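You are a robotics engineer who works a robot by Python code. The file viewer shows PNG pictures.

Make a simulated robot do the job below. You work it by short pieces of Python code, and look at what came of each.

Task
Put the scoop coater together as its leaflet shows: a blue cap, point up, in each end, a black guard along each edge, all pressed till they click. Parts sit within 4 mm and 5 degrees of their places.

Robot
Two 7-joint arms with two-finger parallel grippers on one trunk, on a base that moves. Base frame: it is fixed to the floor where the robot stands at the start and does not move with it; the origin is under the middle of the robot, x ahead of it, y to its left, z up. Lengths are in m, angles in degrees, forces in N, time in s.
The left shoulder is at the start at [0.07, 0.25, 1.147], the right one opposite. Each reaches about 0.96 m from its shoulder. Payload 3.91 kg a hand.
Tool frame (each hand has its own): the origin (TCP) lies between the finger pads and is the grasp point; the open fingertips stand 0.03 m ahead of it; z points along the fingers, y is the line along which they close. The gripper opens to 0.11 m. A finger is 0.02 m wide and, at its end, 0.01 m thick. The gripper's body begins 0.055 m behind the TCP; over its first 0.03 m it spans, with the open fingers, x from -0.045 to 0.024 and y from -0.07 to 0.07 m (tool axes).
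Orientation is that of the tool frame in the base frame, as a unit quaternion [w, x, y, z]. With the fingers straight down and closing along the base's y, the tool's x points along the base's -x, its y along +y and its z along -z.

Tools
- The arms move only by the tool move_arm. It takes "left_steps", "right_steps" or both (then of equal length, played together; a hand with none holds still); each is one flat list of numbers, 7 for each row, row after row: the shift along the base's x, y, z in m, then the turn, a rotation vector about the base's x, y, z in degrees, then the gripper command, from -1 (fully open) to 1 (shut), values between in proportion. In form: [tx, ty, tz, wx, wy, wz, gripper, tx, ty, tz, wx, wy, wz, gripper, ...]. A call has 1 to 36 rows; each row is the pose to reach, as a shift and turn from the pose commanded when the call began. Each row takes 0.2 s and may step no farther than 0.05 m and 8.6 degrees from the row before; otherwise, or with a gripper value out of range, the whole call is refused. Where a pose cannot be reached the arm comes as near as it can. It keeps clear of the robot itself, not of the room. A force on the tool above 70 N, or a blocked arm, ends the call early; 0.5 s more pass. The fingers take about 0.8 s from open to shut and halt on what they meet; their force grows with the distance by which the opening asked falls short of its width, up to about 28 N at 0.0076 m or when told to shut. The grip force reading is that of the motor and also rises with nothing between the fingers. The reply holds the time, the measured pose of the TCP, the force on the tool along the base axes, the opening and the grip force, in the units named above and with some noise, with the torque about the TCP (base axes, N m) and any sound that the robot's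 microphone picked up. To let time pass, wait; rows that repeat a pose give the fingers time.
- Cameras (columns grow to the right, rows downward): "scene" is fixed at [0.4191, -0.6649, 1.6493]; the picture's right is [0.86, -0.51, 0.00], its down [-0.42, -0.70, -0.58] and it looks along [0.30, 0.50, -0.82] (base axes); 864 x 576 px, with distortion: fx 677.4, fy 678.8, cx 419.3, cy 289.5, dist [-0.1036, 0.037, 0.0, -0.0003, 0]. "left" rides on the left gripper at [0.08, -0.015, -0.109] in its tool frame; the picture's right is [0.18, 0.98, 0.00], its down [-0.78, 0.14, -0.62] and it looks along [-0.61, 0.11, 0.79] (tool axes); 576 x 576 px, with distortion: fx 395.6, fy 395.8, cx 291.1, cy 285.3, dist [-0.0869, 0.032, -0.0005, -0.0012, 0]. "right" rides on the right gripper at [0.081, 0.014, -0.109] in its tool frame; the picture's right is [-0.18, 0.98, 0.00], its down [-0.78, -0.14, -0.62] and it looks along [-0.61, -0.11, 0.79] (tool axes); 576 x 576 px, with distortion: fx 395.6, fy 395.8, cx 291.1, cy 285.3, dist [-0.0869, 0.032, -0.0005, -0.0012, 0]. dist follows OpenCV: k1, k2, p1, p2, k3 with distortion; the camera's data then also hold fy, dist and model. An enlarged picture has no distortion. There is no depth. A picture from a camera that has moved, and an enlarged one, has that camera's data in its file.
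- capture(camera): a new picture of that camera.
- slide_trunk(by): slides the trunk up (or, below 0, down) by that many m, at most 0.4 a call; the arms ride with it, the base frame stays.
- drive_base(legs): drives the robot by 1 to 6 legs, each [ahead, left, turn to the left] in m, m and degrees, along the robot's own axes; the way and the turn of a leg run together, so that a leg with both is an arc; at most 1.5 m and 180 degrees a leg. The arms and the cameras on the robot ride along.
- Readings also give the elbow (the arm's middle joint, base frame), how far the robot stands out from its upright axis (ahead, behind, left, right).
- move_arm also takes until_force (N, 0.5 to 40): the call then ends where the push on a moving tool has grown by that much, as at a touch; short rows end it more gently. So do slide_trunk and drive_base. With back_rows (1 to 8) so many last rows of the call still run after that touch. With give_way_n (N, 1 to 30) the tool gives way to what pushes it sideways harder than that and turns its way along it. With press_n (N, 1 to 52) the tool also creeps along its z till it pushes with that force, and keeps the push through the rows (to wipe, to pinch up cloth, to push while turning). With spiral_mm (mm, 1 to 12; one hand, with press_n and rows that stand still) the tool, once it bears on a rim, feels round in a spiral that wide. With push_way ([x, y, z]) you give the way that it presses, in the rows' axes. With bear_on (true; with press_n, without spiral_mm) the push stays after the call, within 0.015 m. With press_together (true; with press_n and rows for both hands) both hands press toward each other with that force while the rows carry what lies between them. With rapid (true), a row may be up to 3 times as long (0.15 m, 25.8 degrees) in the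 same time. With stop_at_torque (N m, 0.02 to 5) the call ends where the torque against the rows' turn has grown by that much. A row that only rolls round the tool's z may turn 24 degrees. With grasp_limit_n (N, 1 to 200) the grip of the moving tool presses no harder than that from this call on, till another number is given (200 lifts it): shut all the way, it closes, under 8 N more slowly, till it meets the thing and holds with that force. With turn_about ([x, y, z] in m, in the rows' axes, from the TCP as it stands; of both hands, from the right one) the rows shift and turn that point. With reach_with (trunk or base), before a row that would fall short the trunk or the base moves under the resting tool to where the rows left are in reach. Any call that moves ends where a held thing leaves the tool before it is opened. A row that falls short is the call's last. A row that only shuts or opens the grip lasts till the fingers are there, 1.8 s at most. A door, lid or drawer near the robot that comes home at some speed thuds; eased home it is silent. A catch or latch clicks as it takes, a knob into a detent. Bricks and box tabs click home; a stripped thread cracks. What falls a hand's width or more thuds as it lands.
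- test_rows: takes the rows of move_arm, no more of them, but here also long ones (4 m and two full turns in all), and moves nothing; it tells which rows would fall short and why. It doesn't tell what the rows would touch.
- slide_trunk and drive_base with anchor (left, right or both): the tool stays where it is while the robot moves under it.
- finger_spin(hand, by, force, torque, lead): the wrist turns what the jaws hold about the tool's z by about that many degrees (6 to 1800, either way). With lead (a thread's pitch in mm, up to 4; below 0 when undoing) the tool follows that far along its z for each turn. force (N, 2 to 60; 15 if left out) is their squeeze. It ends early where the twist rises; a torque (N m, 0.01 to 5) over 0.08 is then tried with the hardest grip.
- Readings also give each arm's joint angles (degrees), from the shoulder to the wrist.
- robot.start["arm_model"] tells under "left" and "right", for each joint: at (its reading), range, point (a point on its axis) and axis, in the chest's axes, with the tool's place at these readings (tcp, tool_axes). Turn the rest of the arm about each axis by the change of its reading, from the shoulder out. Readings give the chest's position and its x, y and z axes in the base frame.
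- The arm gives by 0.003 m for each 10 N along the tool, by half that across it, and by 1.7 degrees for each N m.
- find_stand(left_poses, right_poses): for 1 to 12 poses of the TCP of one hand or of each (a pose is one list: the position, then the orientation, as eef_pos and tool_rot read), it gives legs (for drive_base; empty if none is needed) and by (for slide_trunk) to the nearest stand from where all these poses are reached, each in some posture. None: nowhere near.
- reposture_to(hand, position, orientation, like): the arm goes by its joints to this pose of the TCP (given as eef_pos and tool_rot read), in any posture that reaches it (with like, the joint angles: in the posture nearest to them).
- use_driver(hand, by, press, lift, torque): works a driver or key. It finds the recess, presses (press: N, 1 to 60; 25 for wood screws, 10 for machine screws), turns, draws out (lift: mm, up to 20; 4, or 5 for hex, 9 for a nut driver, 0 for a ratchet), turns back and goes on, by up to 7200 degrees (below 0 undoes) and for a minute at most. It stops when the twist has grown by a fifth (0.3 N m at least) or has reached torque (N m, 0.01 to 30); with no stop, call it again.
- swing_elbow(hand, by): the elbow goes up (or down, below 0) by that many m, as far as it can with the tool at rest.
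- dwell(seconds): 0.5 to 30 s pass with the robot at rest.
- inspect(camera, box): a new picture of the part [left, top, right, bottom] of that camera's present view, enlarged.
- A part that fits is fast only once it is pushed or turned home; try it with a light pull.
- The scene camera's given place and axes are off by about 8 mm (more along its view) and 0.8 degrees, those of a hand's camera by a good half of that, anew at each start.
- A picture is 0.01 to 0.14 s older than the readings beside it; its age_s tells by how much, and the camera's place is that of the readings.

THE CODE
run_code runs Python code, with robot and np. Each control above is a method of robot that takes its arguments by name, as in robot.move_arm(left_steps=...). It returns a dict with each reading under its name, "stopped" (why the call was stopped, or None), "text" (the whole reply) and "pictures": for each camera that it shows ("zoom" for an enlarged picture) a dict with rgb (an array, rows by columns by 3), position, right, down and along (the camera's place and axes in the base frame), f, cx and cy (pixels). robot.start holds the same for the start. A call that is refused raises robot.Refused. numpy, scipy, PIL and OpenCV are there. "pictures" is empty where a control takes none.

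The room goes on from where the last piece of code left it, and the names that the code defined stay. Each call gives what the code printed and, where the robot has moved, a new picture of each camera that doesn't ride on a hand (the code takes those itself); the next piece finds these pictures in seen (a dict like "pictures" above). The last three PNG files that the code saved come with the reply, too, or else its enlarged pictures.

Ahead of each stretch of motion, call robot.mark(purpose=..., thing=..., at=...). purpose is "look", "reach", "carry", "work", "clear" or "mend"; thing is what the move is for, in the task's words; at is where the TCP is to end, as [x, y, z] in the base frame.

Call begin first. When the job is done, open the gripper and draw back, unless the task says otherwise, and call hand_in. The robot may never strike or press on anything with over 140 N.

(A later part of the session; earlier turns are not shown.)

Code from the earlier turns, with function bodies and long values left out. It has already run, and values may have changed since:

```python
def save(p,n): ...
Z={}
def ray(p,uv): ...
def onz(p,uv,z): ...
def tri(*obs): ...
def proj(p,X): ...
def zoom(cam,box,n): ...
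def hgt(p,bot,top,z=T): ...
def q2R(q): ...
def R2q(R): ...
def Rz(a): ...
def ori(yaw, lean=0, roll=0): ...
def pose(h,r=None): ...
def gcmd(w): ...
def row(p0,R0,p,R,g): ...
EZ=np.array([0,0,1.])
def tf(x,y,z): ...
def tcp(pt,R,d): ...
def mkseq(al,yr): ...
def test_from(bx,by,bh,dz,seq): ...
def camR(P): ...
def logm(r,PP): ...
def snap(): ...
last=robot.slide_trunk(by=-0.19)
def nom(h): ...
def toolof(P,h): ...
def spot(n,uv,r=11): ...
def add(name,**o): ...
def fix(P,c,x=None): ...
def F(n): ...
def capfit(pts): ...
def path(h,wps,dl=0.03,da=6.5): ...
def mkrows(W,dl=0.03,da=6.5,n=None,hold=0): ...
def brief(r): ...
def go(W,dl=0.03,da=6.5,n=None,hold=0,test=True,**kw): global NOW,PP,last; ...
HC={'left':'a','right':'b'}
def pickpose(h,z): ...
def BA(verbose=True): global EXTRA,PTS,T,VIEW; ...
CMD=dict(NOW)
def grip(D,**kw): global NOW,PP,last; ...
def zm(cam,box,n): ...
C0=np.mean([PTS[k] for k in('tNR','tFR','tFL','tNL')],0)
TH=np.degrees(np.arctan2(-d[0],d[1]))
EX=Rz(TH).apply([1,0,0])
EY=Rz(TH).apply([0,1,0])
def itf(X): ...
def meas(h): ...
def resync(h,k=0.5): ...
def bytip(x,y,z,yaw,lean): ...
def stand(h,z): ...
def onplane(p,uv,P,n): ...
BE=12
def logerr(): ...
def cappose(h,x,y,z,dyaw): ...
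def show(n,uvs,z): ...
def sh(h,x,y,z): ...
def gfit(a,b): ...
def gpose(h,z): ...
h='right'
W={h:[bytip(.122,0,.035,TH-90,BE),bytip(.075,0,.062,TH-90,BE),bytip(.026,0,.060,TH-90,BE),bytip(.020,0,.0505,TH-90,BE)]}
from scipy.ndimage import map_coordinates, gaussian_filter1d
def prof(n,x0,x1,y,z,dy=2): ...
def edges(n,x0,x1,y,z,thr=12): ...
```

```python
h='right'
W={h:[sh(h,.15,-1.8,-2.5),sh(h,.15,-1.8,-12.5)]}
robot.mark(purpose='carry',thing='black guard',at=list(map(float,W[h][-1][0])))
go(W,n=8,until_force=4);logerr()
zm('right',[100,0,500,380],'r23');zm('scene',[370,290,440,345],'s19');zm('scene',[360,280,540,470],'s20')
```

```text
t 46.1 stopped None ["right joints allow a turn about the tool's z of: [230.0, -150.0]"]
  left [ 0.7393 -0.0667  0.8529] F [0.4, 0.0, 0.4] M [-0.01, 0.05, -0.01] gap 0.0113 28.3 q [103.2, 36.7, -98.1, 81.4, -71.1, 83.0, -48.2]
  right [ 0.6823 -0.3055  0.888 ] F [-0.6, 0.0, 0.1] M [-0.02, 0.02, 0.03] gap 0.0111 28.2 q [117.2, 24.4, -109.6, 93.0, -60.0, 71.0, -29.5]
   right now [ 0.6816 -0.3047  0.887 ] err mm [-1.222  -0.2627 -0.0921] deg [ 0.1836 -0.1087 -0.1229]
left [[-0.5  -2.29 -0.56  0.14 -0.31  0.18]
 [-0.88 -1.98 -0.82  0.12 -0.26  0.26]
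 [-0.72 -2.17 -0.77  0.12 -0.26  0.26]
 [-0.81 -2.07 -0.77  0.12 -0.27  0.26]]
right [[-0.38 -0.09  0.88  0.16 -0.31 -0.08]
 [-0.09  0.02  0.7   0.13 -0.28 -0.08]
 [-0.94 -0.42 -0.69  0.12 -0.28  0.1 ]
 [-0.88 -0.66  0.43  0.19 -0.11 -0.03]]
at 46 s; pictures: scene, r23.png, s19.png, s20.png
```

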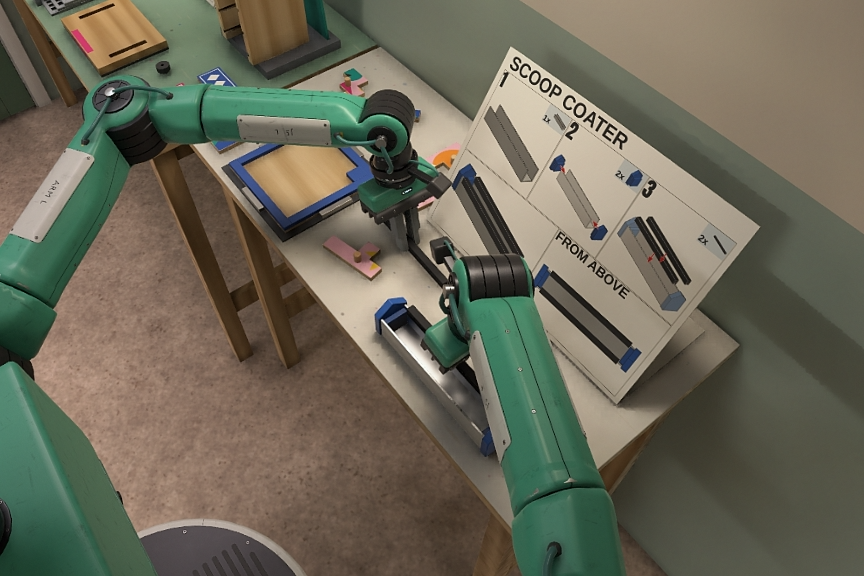

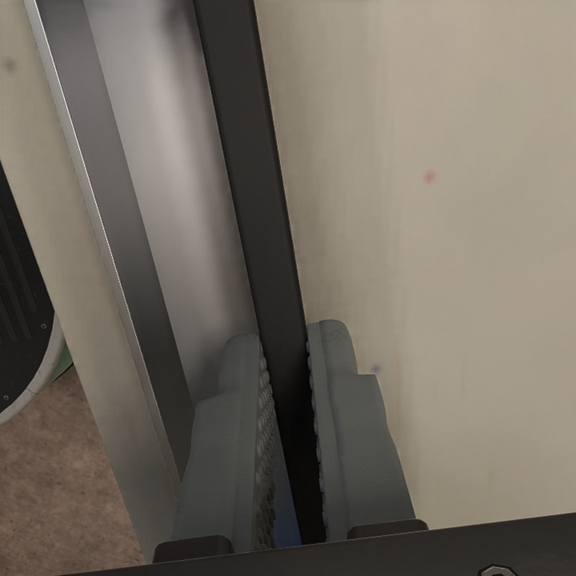

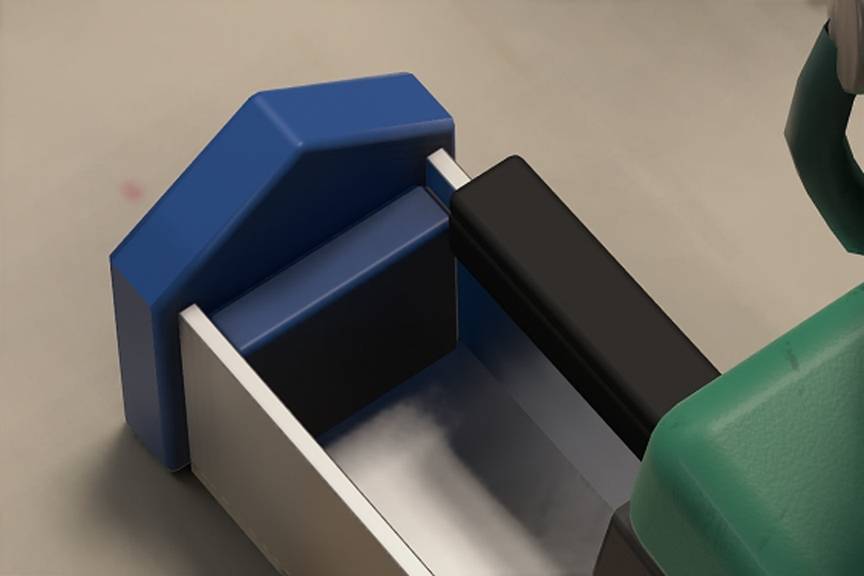

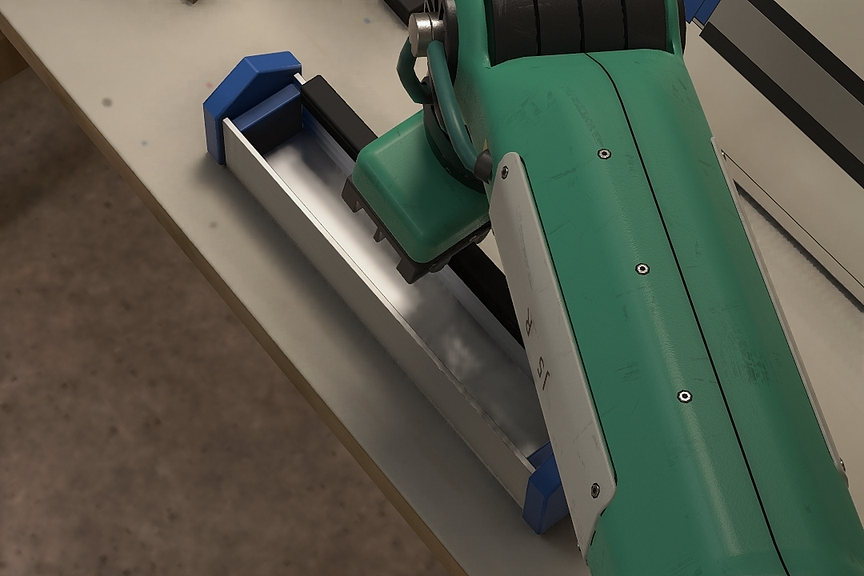

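```python
show('s19',[(452,195),(517,153)],.043)
W={h:[sh(h,0,0,-8)]}
robot.mark(purpose='work',thing='black guard',at=list(map(float,W[h][-1][0])))
go(W,n=9,until_force=22)
zm('right',[100,0,500,380],'r24');zm('scene',[370,290,440,345],'s21');zm('scene',[360,280,540,470],'s22')
```

```text
s19 0.043 [[15.4, 98.2], [26.3, 98.3]]
t 48.0 stopped None ["right joints allow a turn about the tool's z of: [230.0, -150.0]", 'heard: snap']
  left [ 0.7391 -0.0655  0.8546] F [0.6, -0.6, -0.7] M [0.02, 0.0, 0.0] gap 0.0113 28.4 q [103.1, 36.7, -98.2, 81.3, -71.1, 83.0, -48.2]
  right [ 0.6823 -0.3055  0.8859] F [1.8, -1.4, 13.8] M [-0.05, 0.08, 0.06] gap 0.0111 28.2 q [116.9, 24.4, -109.6, 93.0, -60.3, 70.7, -29.4]
   right now [ 0.6833 -0.3043  0.8846] err mm [0.4724 0.1627 5.5171] deg [ 0.2511 -0.3085  0.0406]
at 48 s; pictures: scene, r24.png, s21.png, s22.png
```

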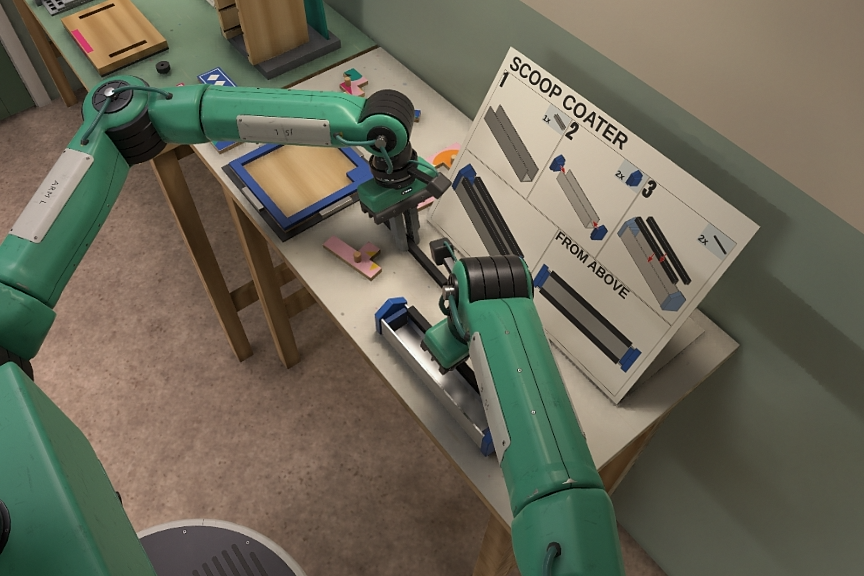

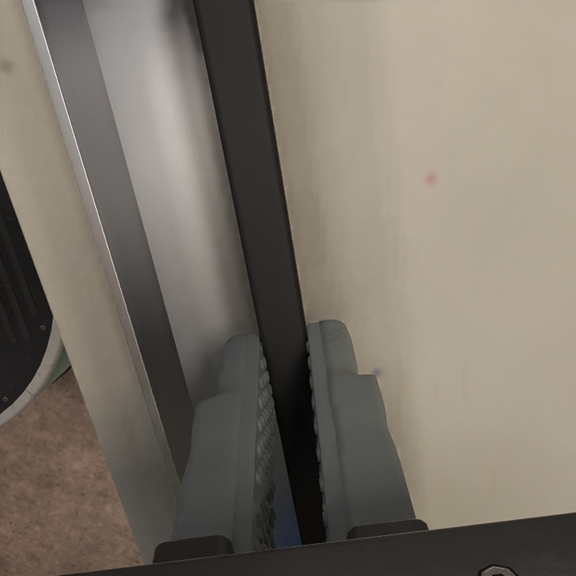

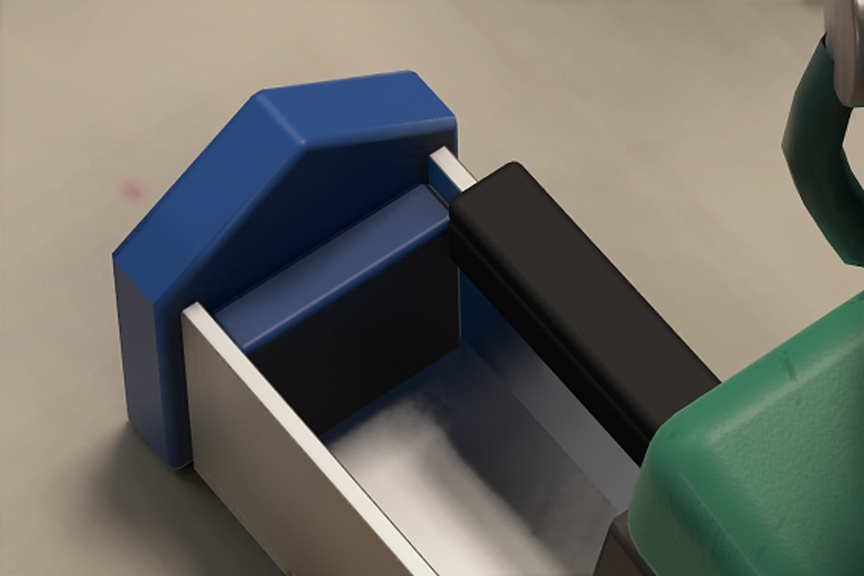

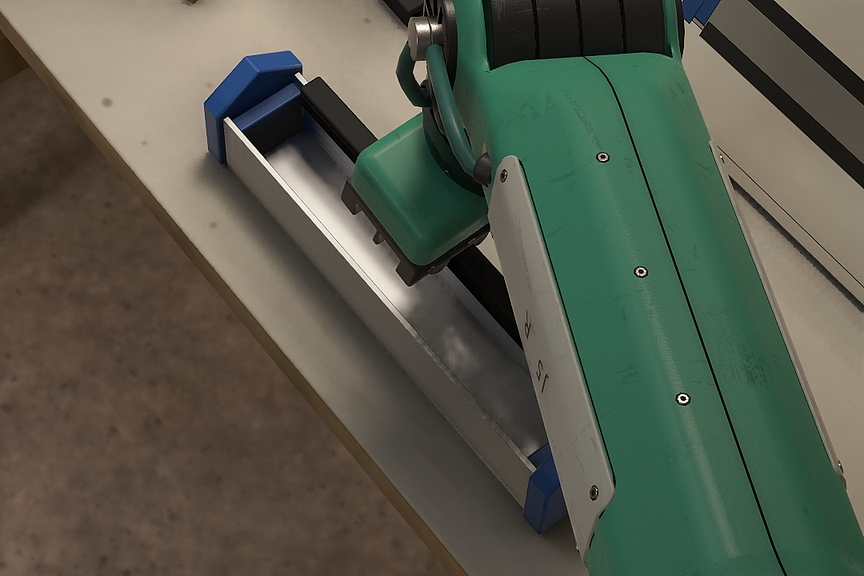

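```python
W={h:[sh(h,0,0,9.5)]}
robot.mark(purpose='work',thing='black guard',at=list(map(float,W[h][-1][0])))
go(W,n=3,hold=2)
zm('right',[100,0,500,380],'r25');zm('scene',[370,290,440,345],'s23')
```

```text
t 49.1 stopped None ['left_mean force: [-0.24, 0.26, -0.18]', 'right_mean force: [0.16, -0.2, -3.01]', "right joints allow a turn about the tool's z of: [230.0, -150.0]"]
  left [ 0.7394 -0.0664  0.8527] F [-0.8, -0.9, -0.3] M [0.0, 0.03, -0.01] gap 0.0113 27.9 q [103.2, 36.8, -98.1, 81.4, -71.1, 83.0, -48.2]
  right [ 0.6822 -0.3044  0.8892] F [0.4, 0.8, -4.0] M [0.0, -0.07, 0.02] gap 0.0111 27.9 q [117.2, 24.4, -109.4, 93.1, -60.2, 71.1, -29.2]
   right now [ 0.6823 -0.3048  0.8892] err mm [-0.5692 -0.3609  0.6332] deg [ 0.1392 -0.2647 -0.1064]
at 49 s; pictures: scene, r25.png, s23.png
```

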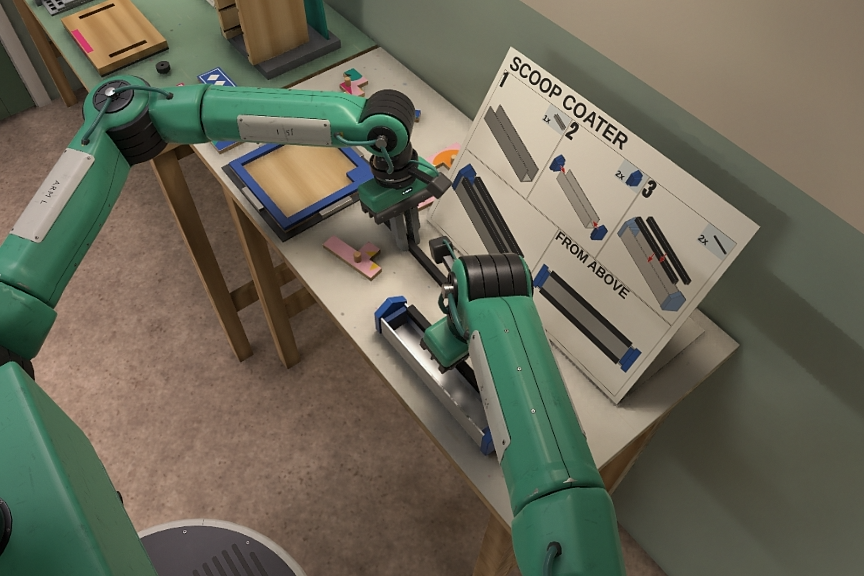

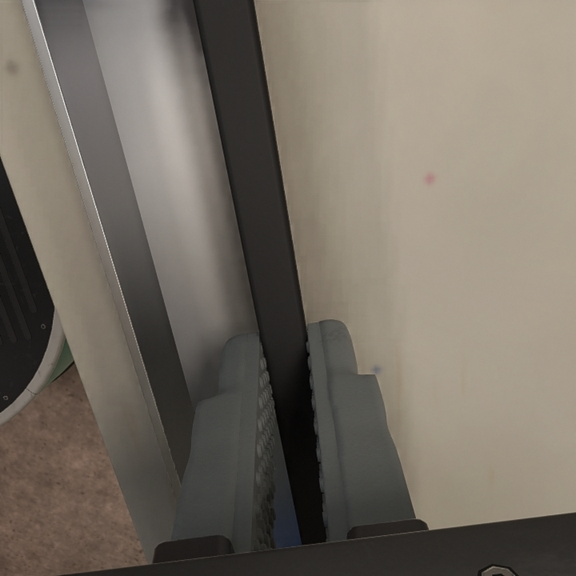

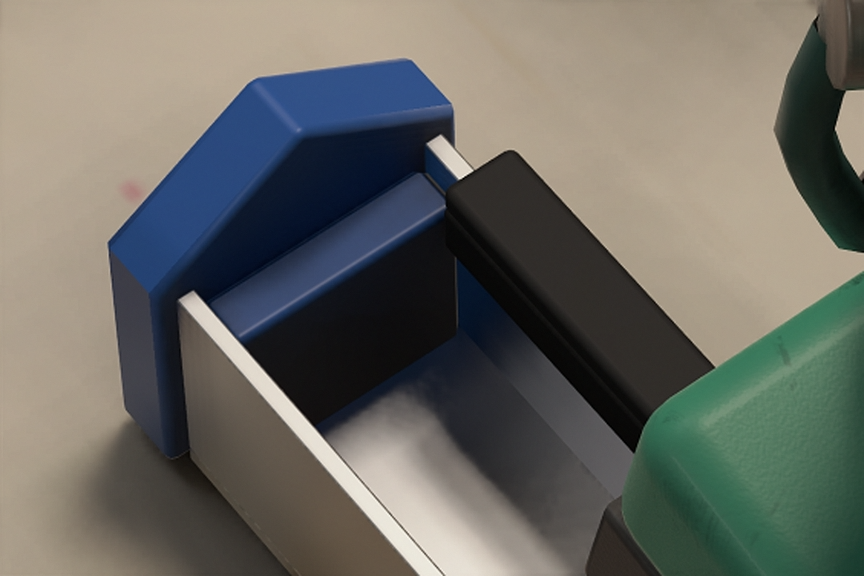

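```python
W={h:[sh(h,0,0,-3.9)]}
robot.mark(purpose='clear',thing='black guard',at=list(map(float,W[h][-1][0])))
go(W,n=2)
grip({h:gcmd(0.026)})
W={'right':[bytip(.02,-.004,.070,TH-90,BE),(*bytip(.015,-.06,.095,TH-90,BE),gcmd(.03)),(*bytip(-.03,-.30,.11,TH-90,BE),-1.)],
   'left':[bytip(.105,.212,.035,TH+88,BE),bytip(.09,.12,.066,TH+89,BE),bytip(.04,.015,.069,TH+90,BE),bytip(-.015,-.0016,.063,TH+90,BE),bytip(-.0205,-.0016,.0505,TH+90,BE)]}
robot.mark(purpose='carry',thing='black guard',at=list(map(float,bytip(-.0205,-.0016,.036,TH+90,BE)[0])))
go(W,dl=0.022,hold=1);logerr()
zm('left',[100,0,500,380],'l24');zm('scene',[455,400,530,460],'s24');zm('scene',[360,280,540,470],'s25')
```

```text
t 49.7 stopped None ["right joints allow a turn about the tool's z of: [230.0, -150.0]"]
  left [ 0.7394 -0.0664  0.8526] F [0.1, -0.3, -0.3] M [0.0, -0.01, 0.01] gap 0.0113 28.1 q [103.2, 36.8, -98.1, 81.4, -71.1, 83.0, -48.2]
  right [ 0.6831 -0.3047  0.8846] F [0.5, 0.3, -0.2] M [0.02, 0.01, 0.01] gap 0.0111 28.4 q [116.9, 24.4, -109.5, 93.1, -60.4, 70.8, -29.2]
   right now [ 0.683  -0.305   0.8856] err mm [ 0.1547 -0.5752  0.933 ] deg [ 0.1327 -0.3215 -0.1051]
t 50.3 stopped None ['left_mean force: [0.27, -0.08, -0.21]', 'right_mean force: [0.48, -0.27, -0.17]', "right joints allow a turn about the tool's z of: [230.0, -150.0]"]
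  left [ 0.7393 -0.0663  0.8526] F [-0.3, -0.6, 0.3] M [0.01, 0.04, -0.01] gap 0.0113 28.2 q [103.2, 36.8, -98.1, 81.4, -71.1, 83.0, -48.2]
  right [ 0.6818 -0.3044  0.8861] F [-0.2, -1.1, -0.4] M [0.02, -0.01, -0.03] gap 0.0263 0.1 q [116.9, 24.4, -109.4, 93.1, -60.3, 70.9, -29.2]
t 54.7 stopped None ["left joints allow a turn about the tool's z of: [160.0, -220.0]", "right joints allow a turn about the tool's z of: [230.0, -120.0]"]
  left [ 0.6407 -0.2985  0.9004] F [1.0, -0.2, -0.2] M [-0.01, -0.01, 0.01] gap 0.0113 28.1 q [110.2, 19.4, -96.0, 94.9, -68.0, 77.8, -15.6]
  right [ 0.6703 -0.6083  0.9601] F [0.1, 0.8, 0.1] M [-0.03, -0.03, -0.03] gap 0.1099 0.0 q [128.2, 60.1, -111.4, 100.0, -60.4, 91.1, -51.7]
   right now [ 0.67   -0.6077  0.9592] err mm [-0.8434 -1.0783  0.1623] deg [ 0.3294 -0.1151 -0.2866]
   left now [ 0.6397 -0.2982  0.9003] err mm [-1.2039 -1.138   0.7246] deg [ 0.1962  0.0926 -0.1901]
left [[-0.88 -1.98 -0.82  0.12 -0.26  0.26]
 [-0.72 -2.17 -0.77  0.12 -0.26  0.26]
 [-0.81 -2.07 -0.77  0.12 -0.27  0.26]
 [-0.71 -1.31  0.79  0.2   0.13 -0.23]]
right [[-0.09  0.02  0.7   0.13 -0.28 -0.08]
 [-0.94 -0.42 -0.69  0.12 -0.28  0.1 ]
 [-0.88 -0.66  0.43  0.19 -0.11 -0.03]
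 [-0.68 -1.39  0.61  0.31 -0.13 -0.24]]
at 55 s; pictures: scene, l24.png, s24.png, s25.png
```

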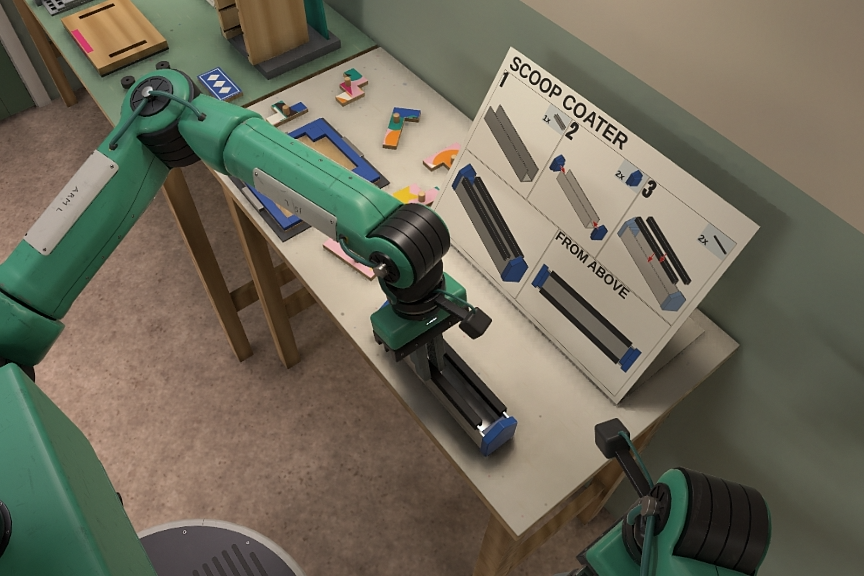

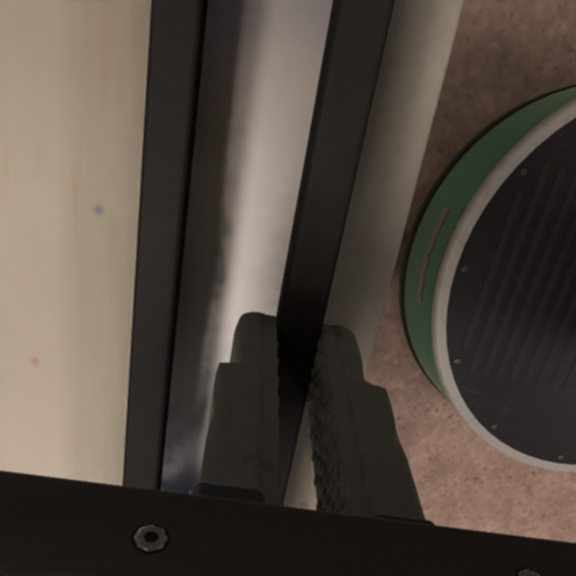

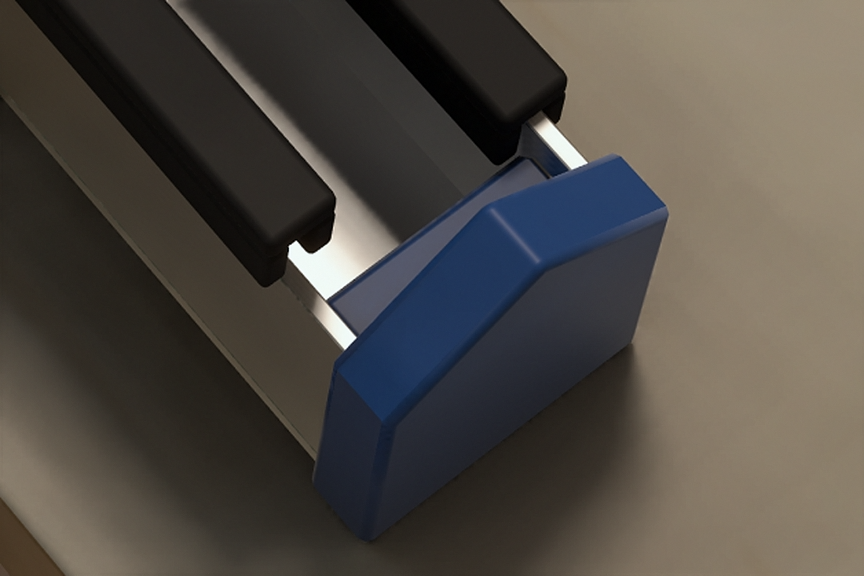

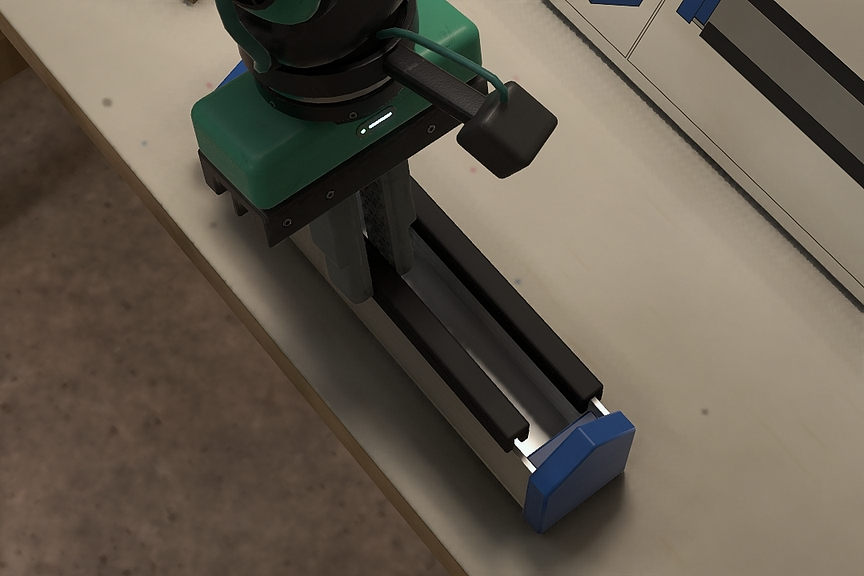

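```python
for y in (-70,-50,-25,0,25,45): print(y,'far guard',edges('l24',23,30,y,43,25),edges('l24',10,17,y,31.5,10))
for y in (-65,-50,-30,-15,45): print(y,'held',edges('l24',-19,-12,y,48.3,15),edges('l24',-31,-24,y,59.5,15))
show('s24',[(498,165),(560,122)],.0297);show('s24',[(503,120),(567,78)],.0418)
show('s24',[(264,288),(330,243)],.0462);show('s24',[(267,241),(336,196)],.0583)
show('s24',[(287,258),(344,351),(357,337),(527,123),(541,112),(572,170),(587,162)],.0378)
print(itf(NOW['left'][0]),itf(last['left_eef_pos']),itf([.7393,-.0665,.8528]))
```

```text
-70 far guard [(25.05, 132)] [(13.25, -38), (14.6, 18), (15.65, 14)]
-50 far guard [(25.1, 137)] [(13.25, -39), (14.7, 19)]
-25 far guard [(25.1, 131)] [(13.3, -33), (14.7, 17), (15.7, 16)]
0 far guard [(25.1, 131)] [(13.3, -32), (14.75, 16), (15.6, 14)]
25 far guard [(25.15, 137)] [(13.45, -46), (14.75, 18), (15.65, 13)]
45 far guard [(25.15, 126)] [(13.45, -58), (14.8, 19)]
-65 held [(-18.05, -15), (-16.2, 151)] [(-28.05, -34)]
-50 held [(-18.1, -15), (-16.15, 151)] [(-27.95, -39)]
-30 held [(-16.05, 132)] [(-27.8, -45)]
-15 held [(-16.0, 143)] [(-27.65, -48)]
45 held [] [(-27.45, -27)]
s24 0.0297 [[14.3, -101.2], [25.2, -101.6]]
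s24 0.0418 [[14.6, -100.2], [25.5, -100.8]]
s24 0.0462 [[-27.9, -100.3], [-16.9, -100.8]]
s24 0.0583 [[-27.4, -99.2], [-16.2, -99.8]]
s24 0.0378 [[-19.9, -96.5], [-22.5, -111.1], [-19.8, -110.6], [18.4, -101.3], [21.0, -101.2], [18.6, -110.1], [21.0, -110.5]]
[-21.8382   3.6608  80.569 ] [-20.898    3.1915  80.7   ] [106.2561 220.8559  33.1   ]
at 55 s; pictures: none, as the robot has not moved
```

```python
h='left'
R=Rz(0.24)*CMD[h][1]
W={h:[(sh(h,.3,-1.1,-4)[0],R),(sh(h,.3,-1.1,-14.3)[0],R)]}
robot.mark(purpose='carry',thing='black guard',at=list(map(float,W[h][-1][0])))
go(W,n=9,until_force=4)
zm('left',[100,0,500,380],'l25');zm('scene',[455,400,530,460],'s26');zm('scene',[360,280,540,470],'s27')
```

```text
t 56.8 stopped None ["left joints allow a turn about the tool's z of: [160.0, -220.0]"]
  left [ 0.6411 -0.2979  0.8866] F [-0.1, 0.4, -0.5] M [-0.03, -0.04, -0.02] gap 0.0113 27.9 q [109.1, 19.2, -96.7, 95.3, -69.2, 76.7, -14.9]
  right [ 0.6704 -0.6084  0.9601] F [-0.2, 0.9, 0.4] M [0.0, 0.01, -0.01] gap 0.1099 0.2 q [128.2, 60.1, -111.4, 100.0, -60.4, 91.1, -51.7]
   left now [ 0.6423 -0.2975  0.8866] err mm [0.9401 0.5553 1.3459] deg [ 0.1905  0.162  -0.0368]
at 57 s; pictures: scene, l25.png, s26.png, s27.png
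```

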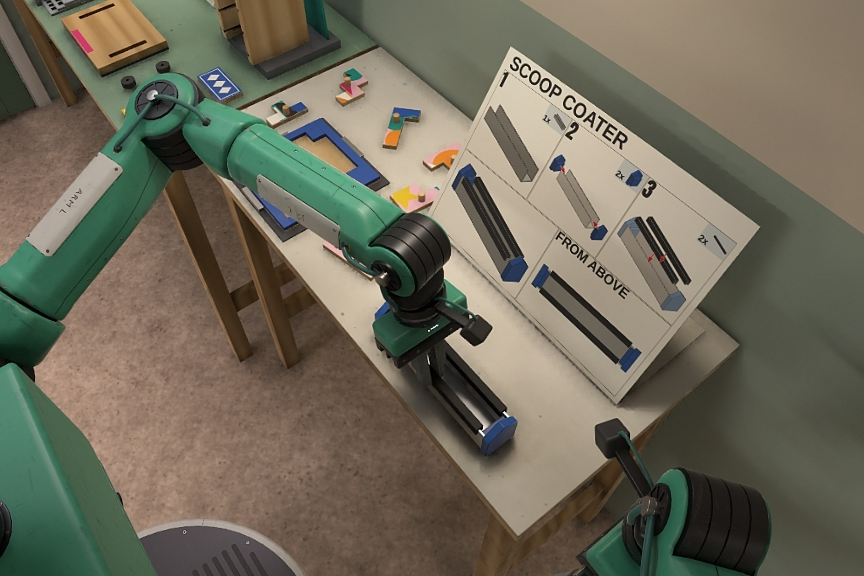

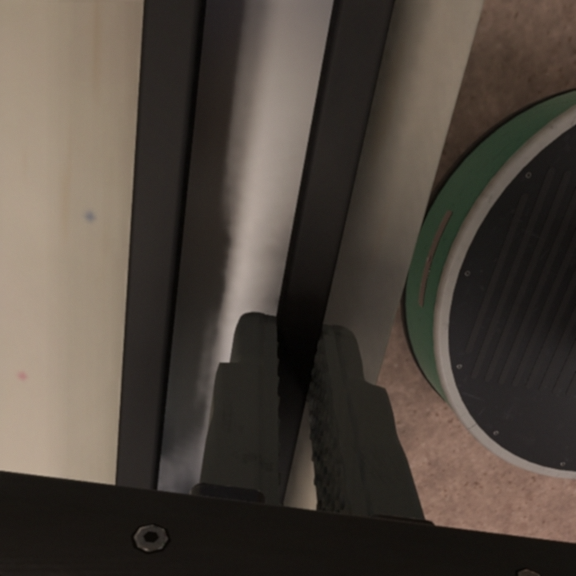

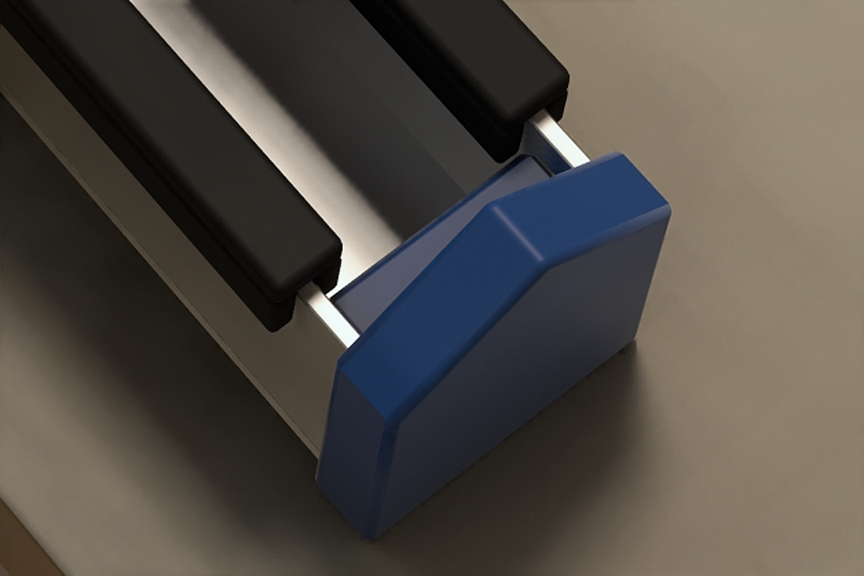

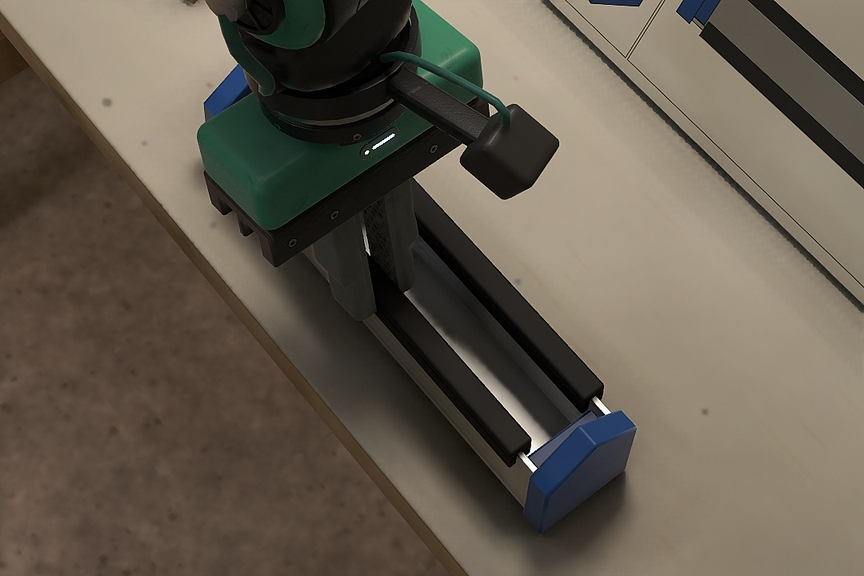

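```python
W={h:[sh(h,0,0,-8.5)]}
robot.mark(purpose='work',thing='black guard',at=list(map(float,W[h][-1][0])))
go(W,n=9,until_force=22)
zm('left',[100,0,500,380],'l26');zm('scene',[455,400,530,460],'s28')
```

```text
t 58.8 stopped None ["left joints allow a turn about the tool's z of: [160.0, -220.0]", 'heard: snap']
  left [ 0.6413 -0.2985  0.8842] F [-0.6, 0.6, 16.6] M [-0.02, 0.03, -0.05] gap 0.0113 28.3 q [108.8, 19.4, -96.8, 95.5, -69.6, 76.3, -14.8]
  right [ 0.6698 -0.6085  0.9603] F [-0.4, -0.9, 0.3] M [-0.02, 0.0, 0.01] gap 0.1099 0.1 q [128.1, 60.1, -111.4, 99.9, -60.4, 91.1, -51.7]
   left now [ 0.642  -0.2988  0.8838] err mm [ 0.6244 -0.7389  7.0145] deg [ 0.0619 -0.1288  0.0086]
at 59 s; pictures: scene, l26.png, s28.png
```

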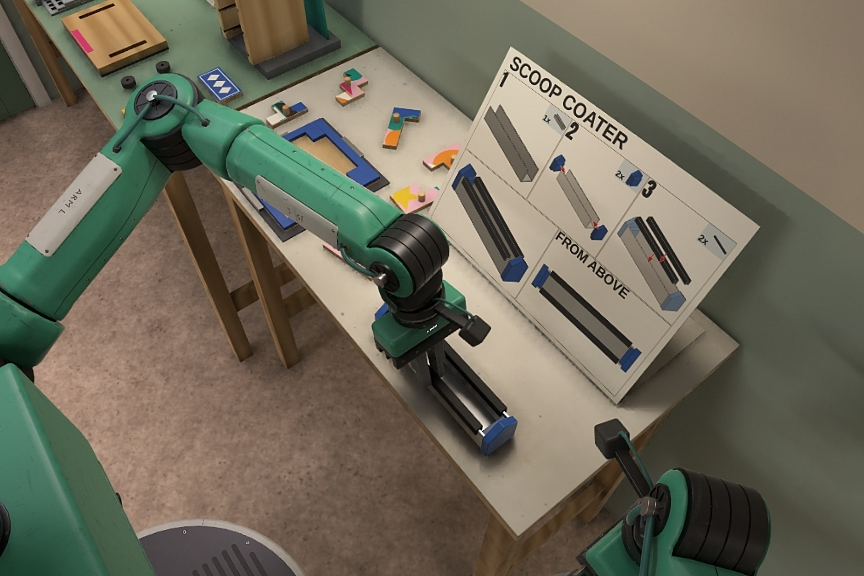

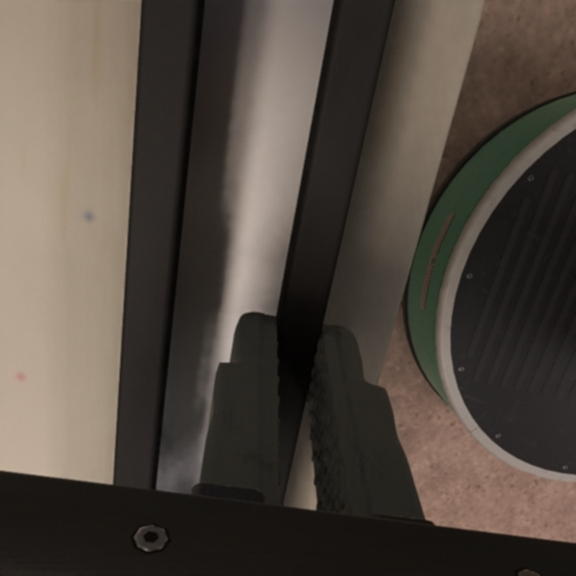

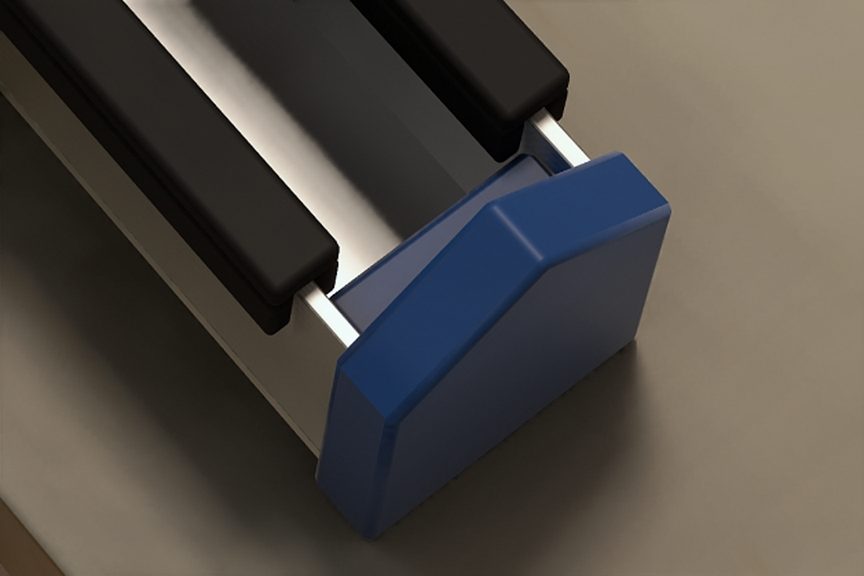

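```python
W={h:[sh(h,0,0,10)]}
robot.mark(purpose='work',thing='black guard',at=list(map(float,W[h][-1][0])))
go(W,n=3,hold=2)
zm('left',[100,0,500,380],'l27');zm('scene',[455,400,530,460],'s29')
```

```text
t 59.9 stopped None ['left_mean force: [-0.17, -0.11, -2.63]', 'right_mean force: [-0.09, 0.23, -0.07]', "left joints allow a turn about the tool's z of: [160.0, -220.0]"]
  left [ 0.6419 -0.2997  0.8849] F [0.6, 0.0, -2.9] M [0.02, 0.07, -0.03] gap 0.0113 27.6 q [109.0, 19.2, -96.6, 95.2, -69.2, 76.9, -14.8]
  right [ 0.6704 -0.6085  0.9603] F [-0.9, -0.2, -0.5] M [0.0, -0.02, 0.0] gap 0.1099 0.1 q [128.2, 60.1, -111.4, 100.0, -60.4, 91.1, -51.7]
   left now [ 0.6408 -0.2989  0.8848] err mm [-0.5106 -0.8454 -1.9395] deg [ 0.289   0.2176 -0.0035]
at 60 s; pictures: scene, l27.png, s29.png
```

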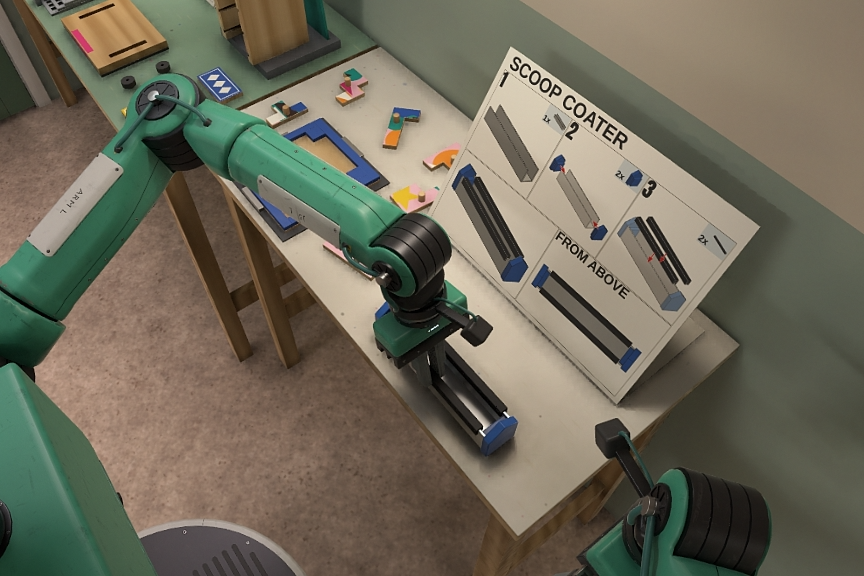

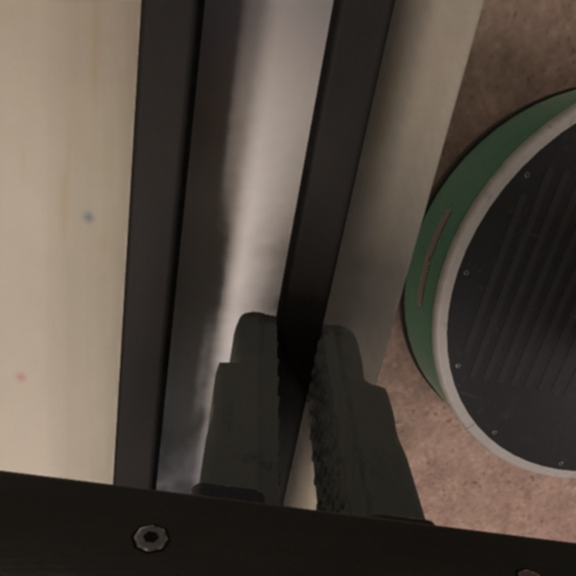

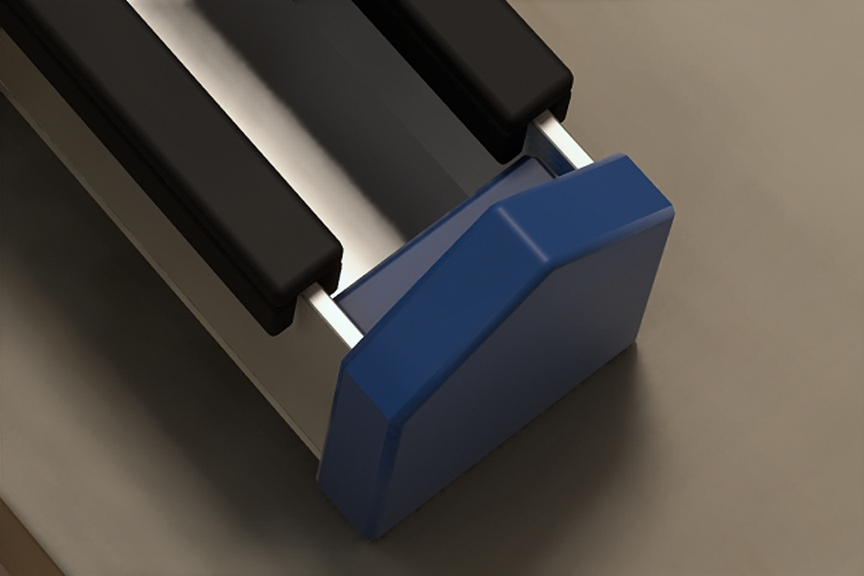

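```python
end=bytip(-.06,.16,.16,TH+90,BE)
robot.mark(purpose='clear',thing='scoop coater',at=list(map(float,end[0])))
go({h:[sh(h,0,0,-2.2)]},n=1)
grip({h:gcmd(0.026)})
go({h:[bytip(-.0205,.002,.072,TH+90,BE),(*bytip(-.026,.03,.105,TH+90,BE),gcmd(.04)),(*end,-1.)]},dl=0.022)
zm('scene',[360,280,540,470],'s30');zm('scene',[370,290,440,345],'s31');zm('scene',[455,400,530,460],'s32')
```

```text
t 60.6 stopped None ["left joints allow a turn about the tool's z of: [160.0, -220.0]"]
  left [ 0.641  -0.2989  0.8851] F [-0.9, 1.1, -0.7] M [-0.12, -0.04, -0.03] gap 0.0113 28.1 q [108.9, 19.5, -96.6, 95.5, -69.5, 76.6, -14.8]
  right [ 0.6703 -0.6084  0.9603] F [0.2, -0.2, 0.3] M [0.03, 0.02, 0.01] gap 0.1099 0.1 q [128.2, 60.1, -111.4, 100.0, -60.4, 91.1, -51.7]
   left now [ 0.6406 -0.2977  0.8843] err mm [-0.7741  0.3192 -0.2162] deg [0.0557 0.0699 0.0834]
t 61.1 stopped None ['left_mean force: [-0.36, 0.4, -0.36]', 'right_mean force: [0.34, -0.17, -0.22]', "left joints allow a turn about the tool's z of: [160.0, -220.0]"]
  left [ 0.6413 -0.2993  0.8854] F [-1.0, 0.1, 0.0] M [0.01, 0.01, 0.03] gap 0.0264 0.1 q [108.8, 19.4, -96.6, 95.4, -69.4, 76.7, -14.9]
  right [ 0.6704 -0.6085  0.9601] F [0.5, -0.8, 0.0] M [0.0, 0.02, 0.02] gap 0.1099 0.0 q [128.2, 60.1, -111.4, 100.0, -60.4, 91.1, -51.7]
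t 63.8 stopped None ["left joints allow a turn about the tool's z of: [160.0, -220.0]"]
  left [ 0.5801 -0.1412  1.0092] F [-1.4, 0.3, 0.5] M [0.04, 0.03, 0.01] gap 0.1098 0.1 q [118.8, 41.0, -90.1, 104.5, -59.5, 91.0, -22.3]
  right [ 0.6703 -0.6081  0.9603] F [-0.3, 1.0, 0.4] M [-0.04, -0.01, -0.02] gap 0.1099 0.1 q [128.1, 60.1, -111.4, 99.9, -60.4, 91.1, -51.8]
   left now [ 0.5802 -0.1416  1.0092] err mm [-1.1068  0.0889  0.1118] deg [-0.0653 -0.0852  0.3534]
at 64 s; pictures: scene, s30.png, s31.png, s32.png
```

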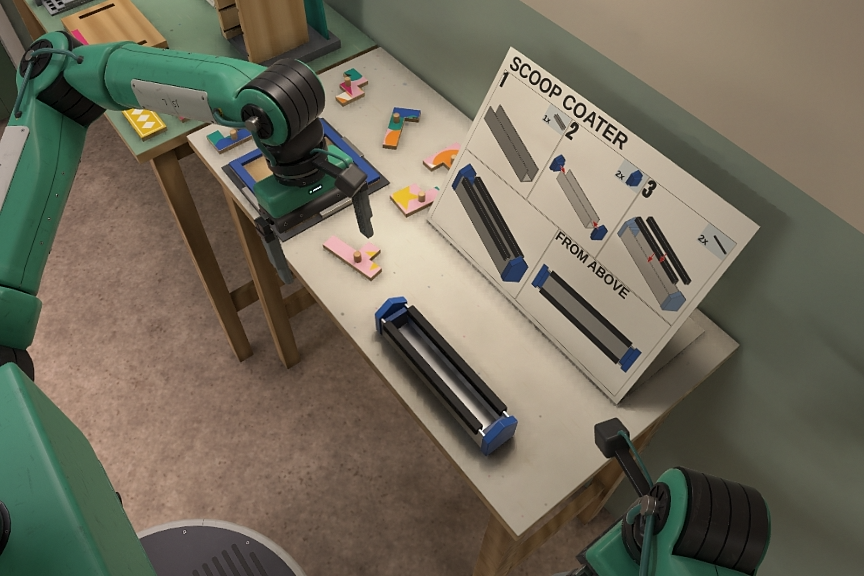

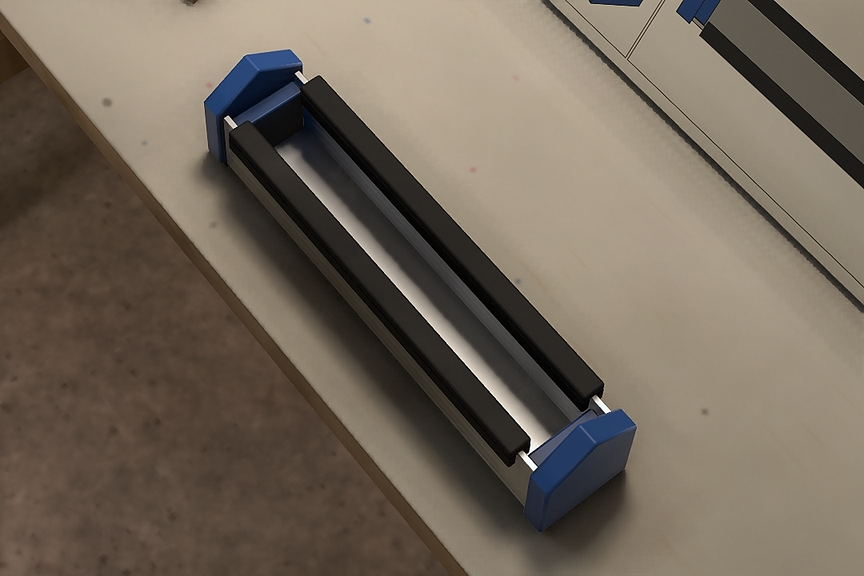

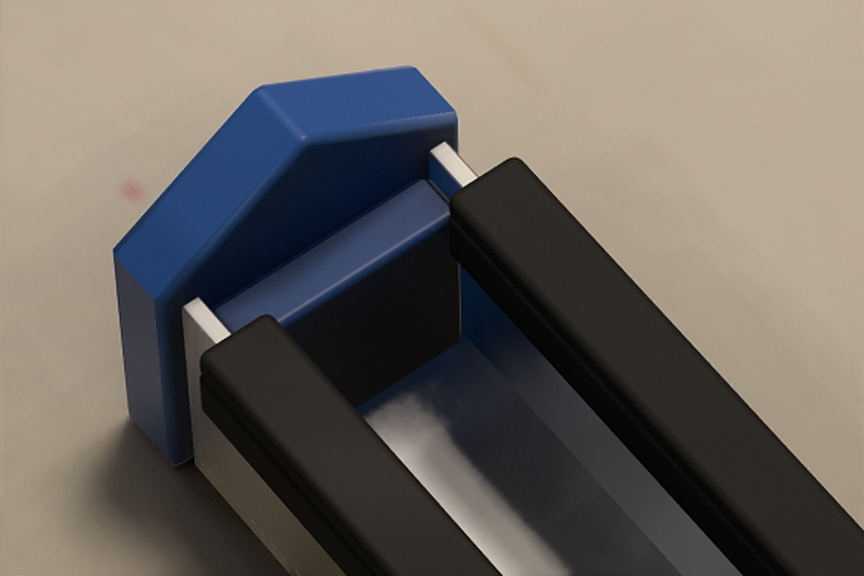

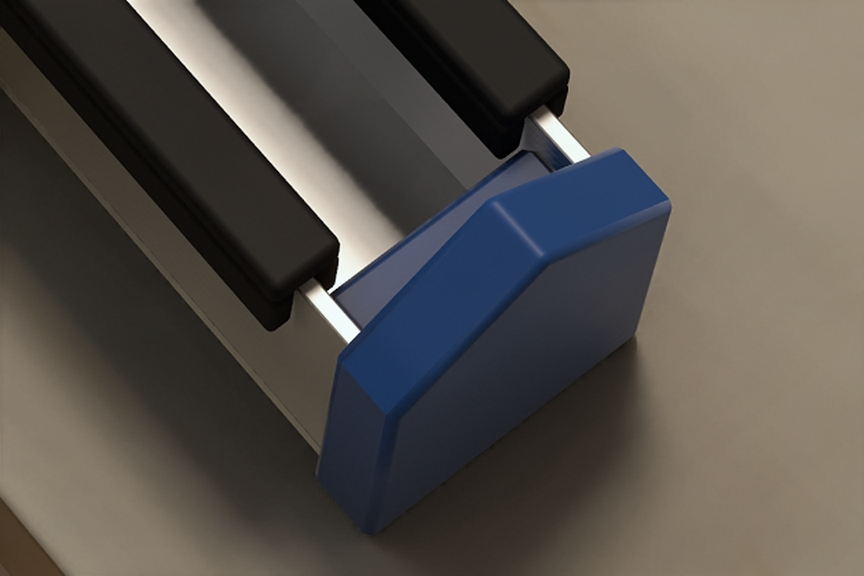

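```python
print('guard ends');show('s31',[(203,358),(269,313),(452,198),(516,155)],.0418);show('s32',[(273,290),(340,243),(505,115),(570,72)],.0418)
print('wall ends');show('s31',[(190,301),(437,146)],.0378);show('s32',[(353,338),(584,160)],.0378)
print('cap points');show('s31',[(261,85),(304,140)],.056);show('s32',[(494,200),(541,258)],.056)
```

```text
guard ends
s31 0.0418 [[-25.6, 98.2], [-14.5, 98.6], [15.6, 98.4], [26.5, 98.7]]
s32 0.0418 [[-25.7, -100.0], [-14.3, -100.3], [15.3, -99.8], [26.4, -100.4]]
wall ends
s31 0.0378 [[-20.3, 108.7], [20.6, 108.6]]
s32 0.0378 [[-20.3, -110.4], [20.9, -110.0]]
cap points
s31 0.056 [[0.8, 120.5], [0.1, 109.9]]
s32 0.056 [[0.6, -112.2], [0.1, -122.0]]
at 64 s; pictures: none, as the robot has not moved
```

Request:
hand_in()

```text
Handed in.
```

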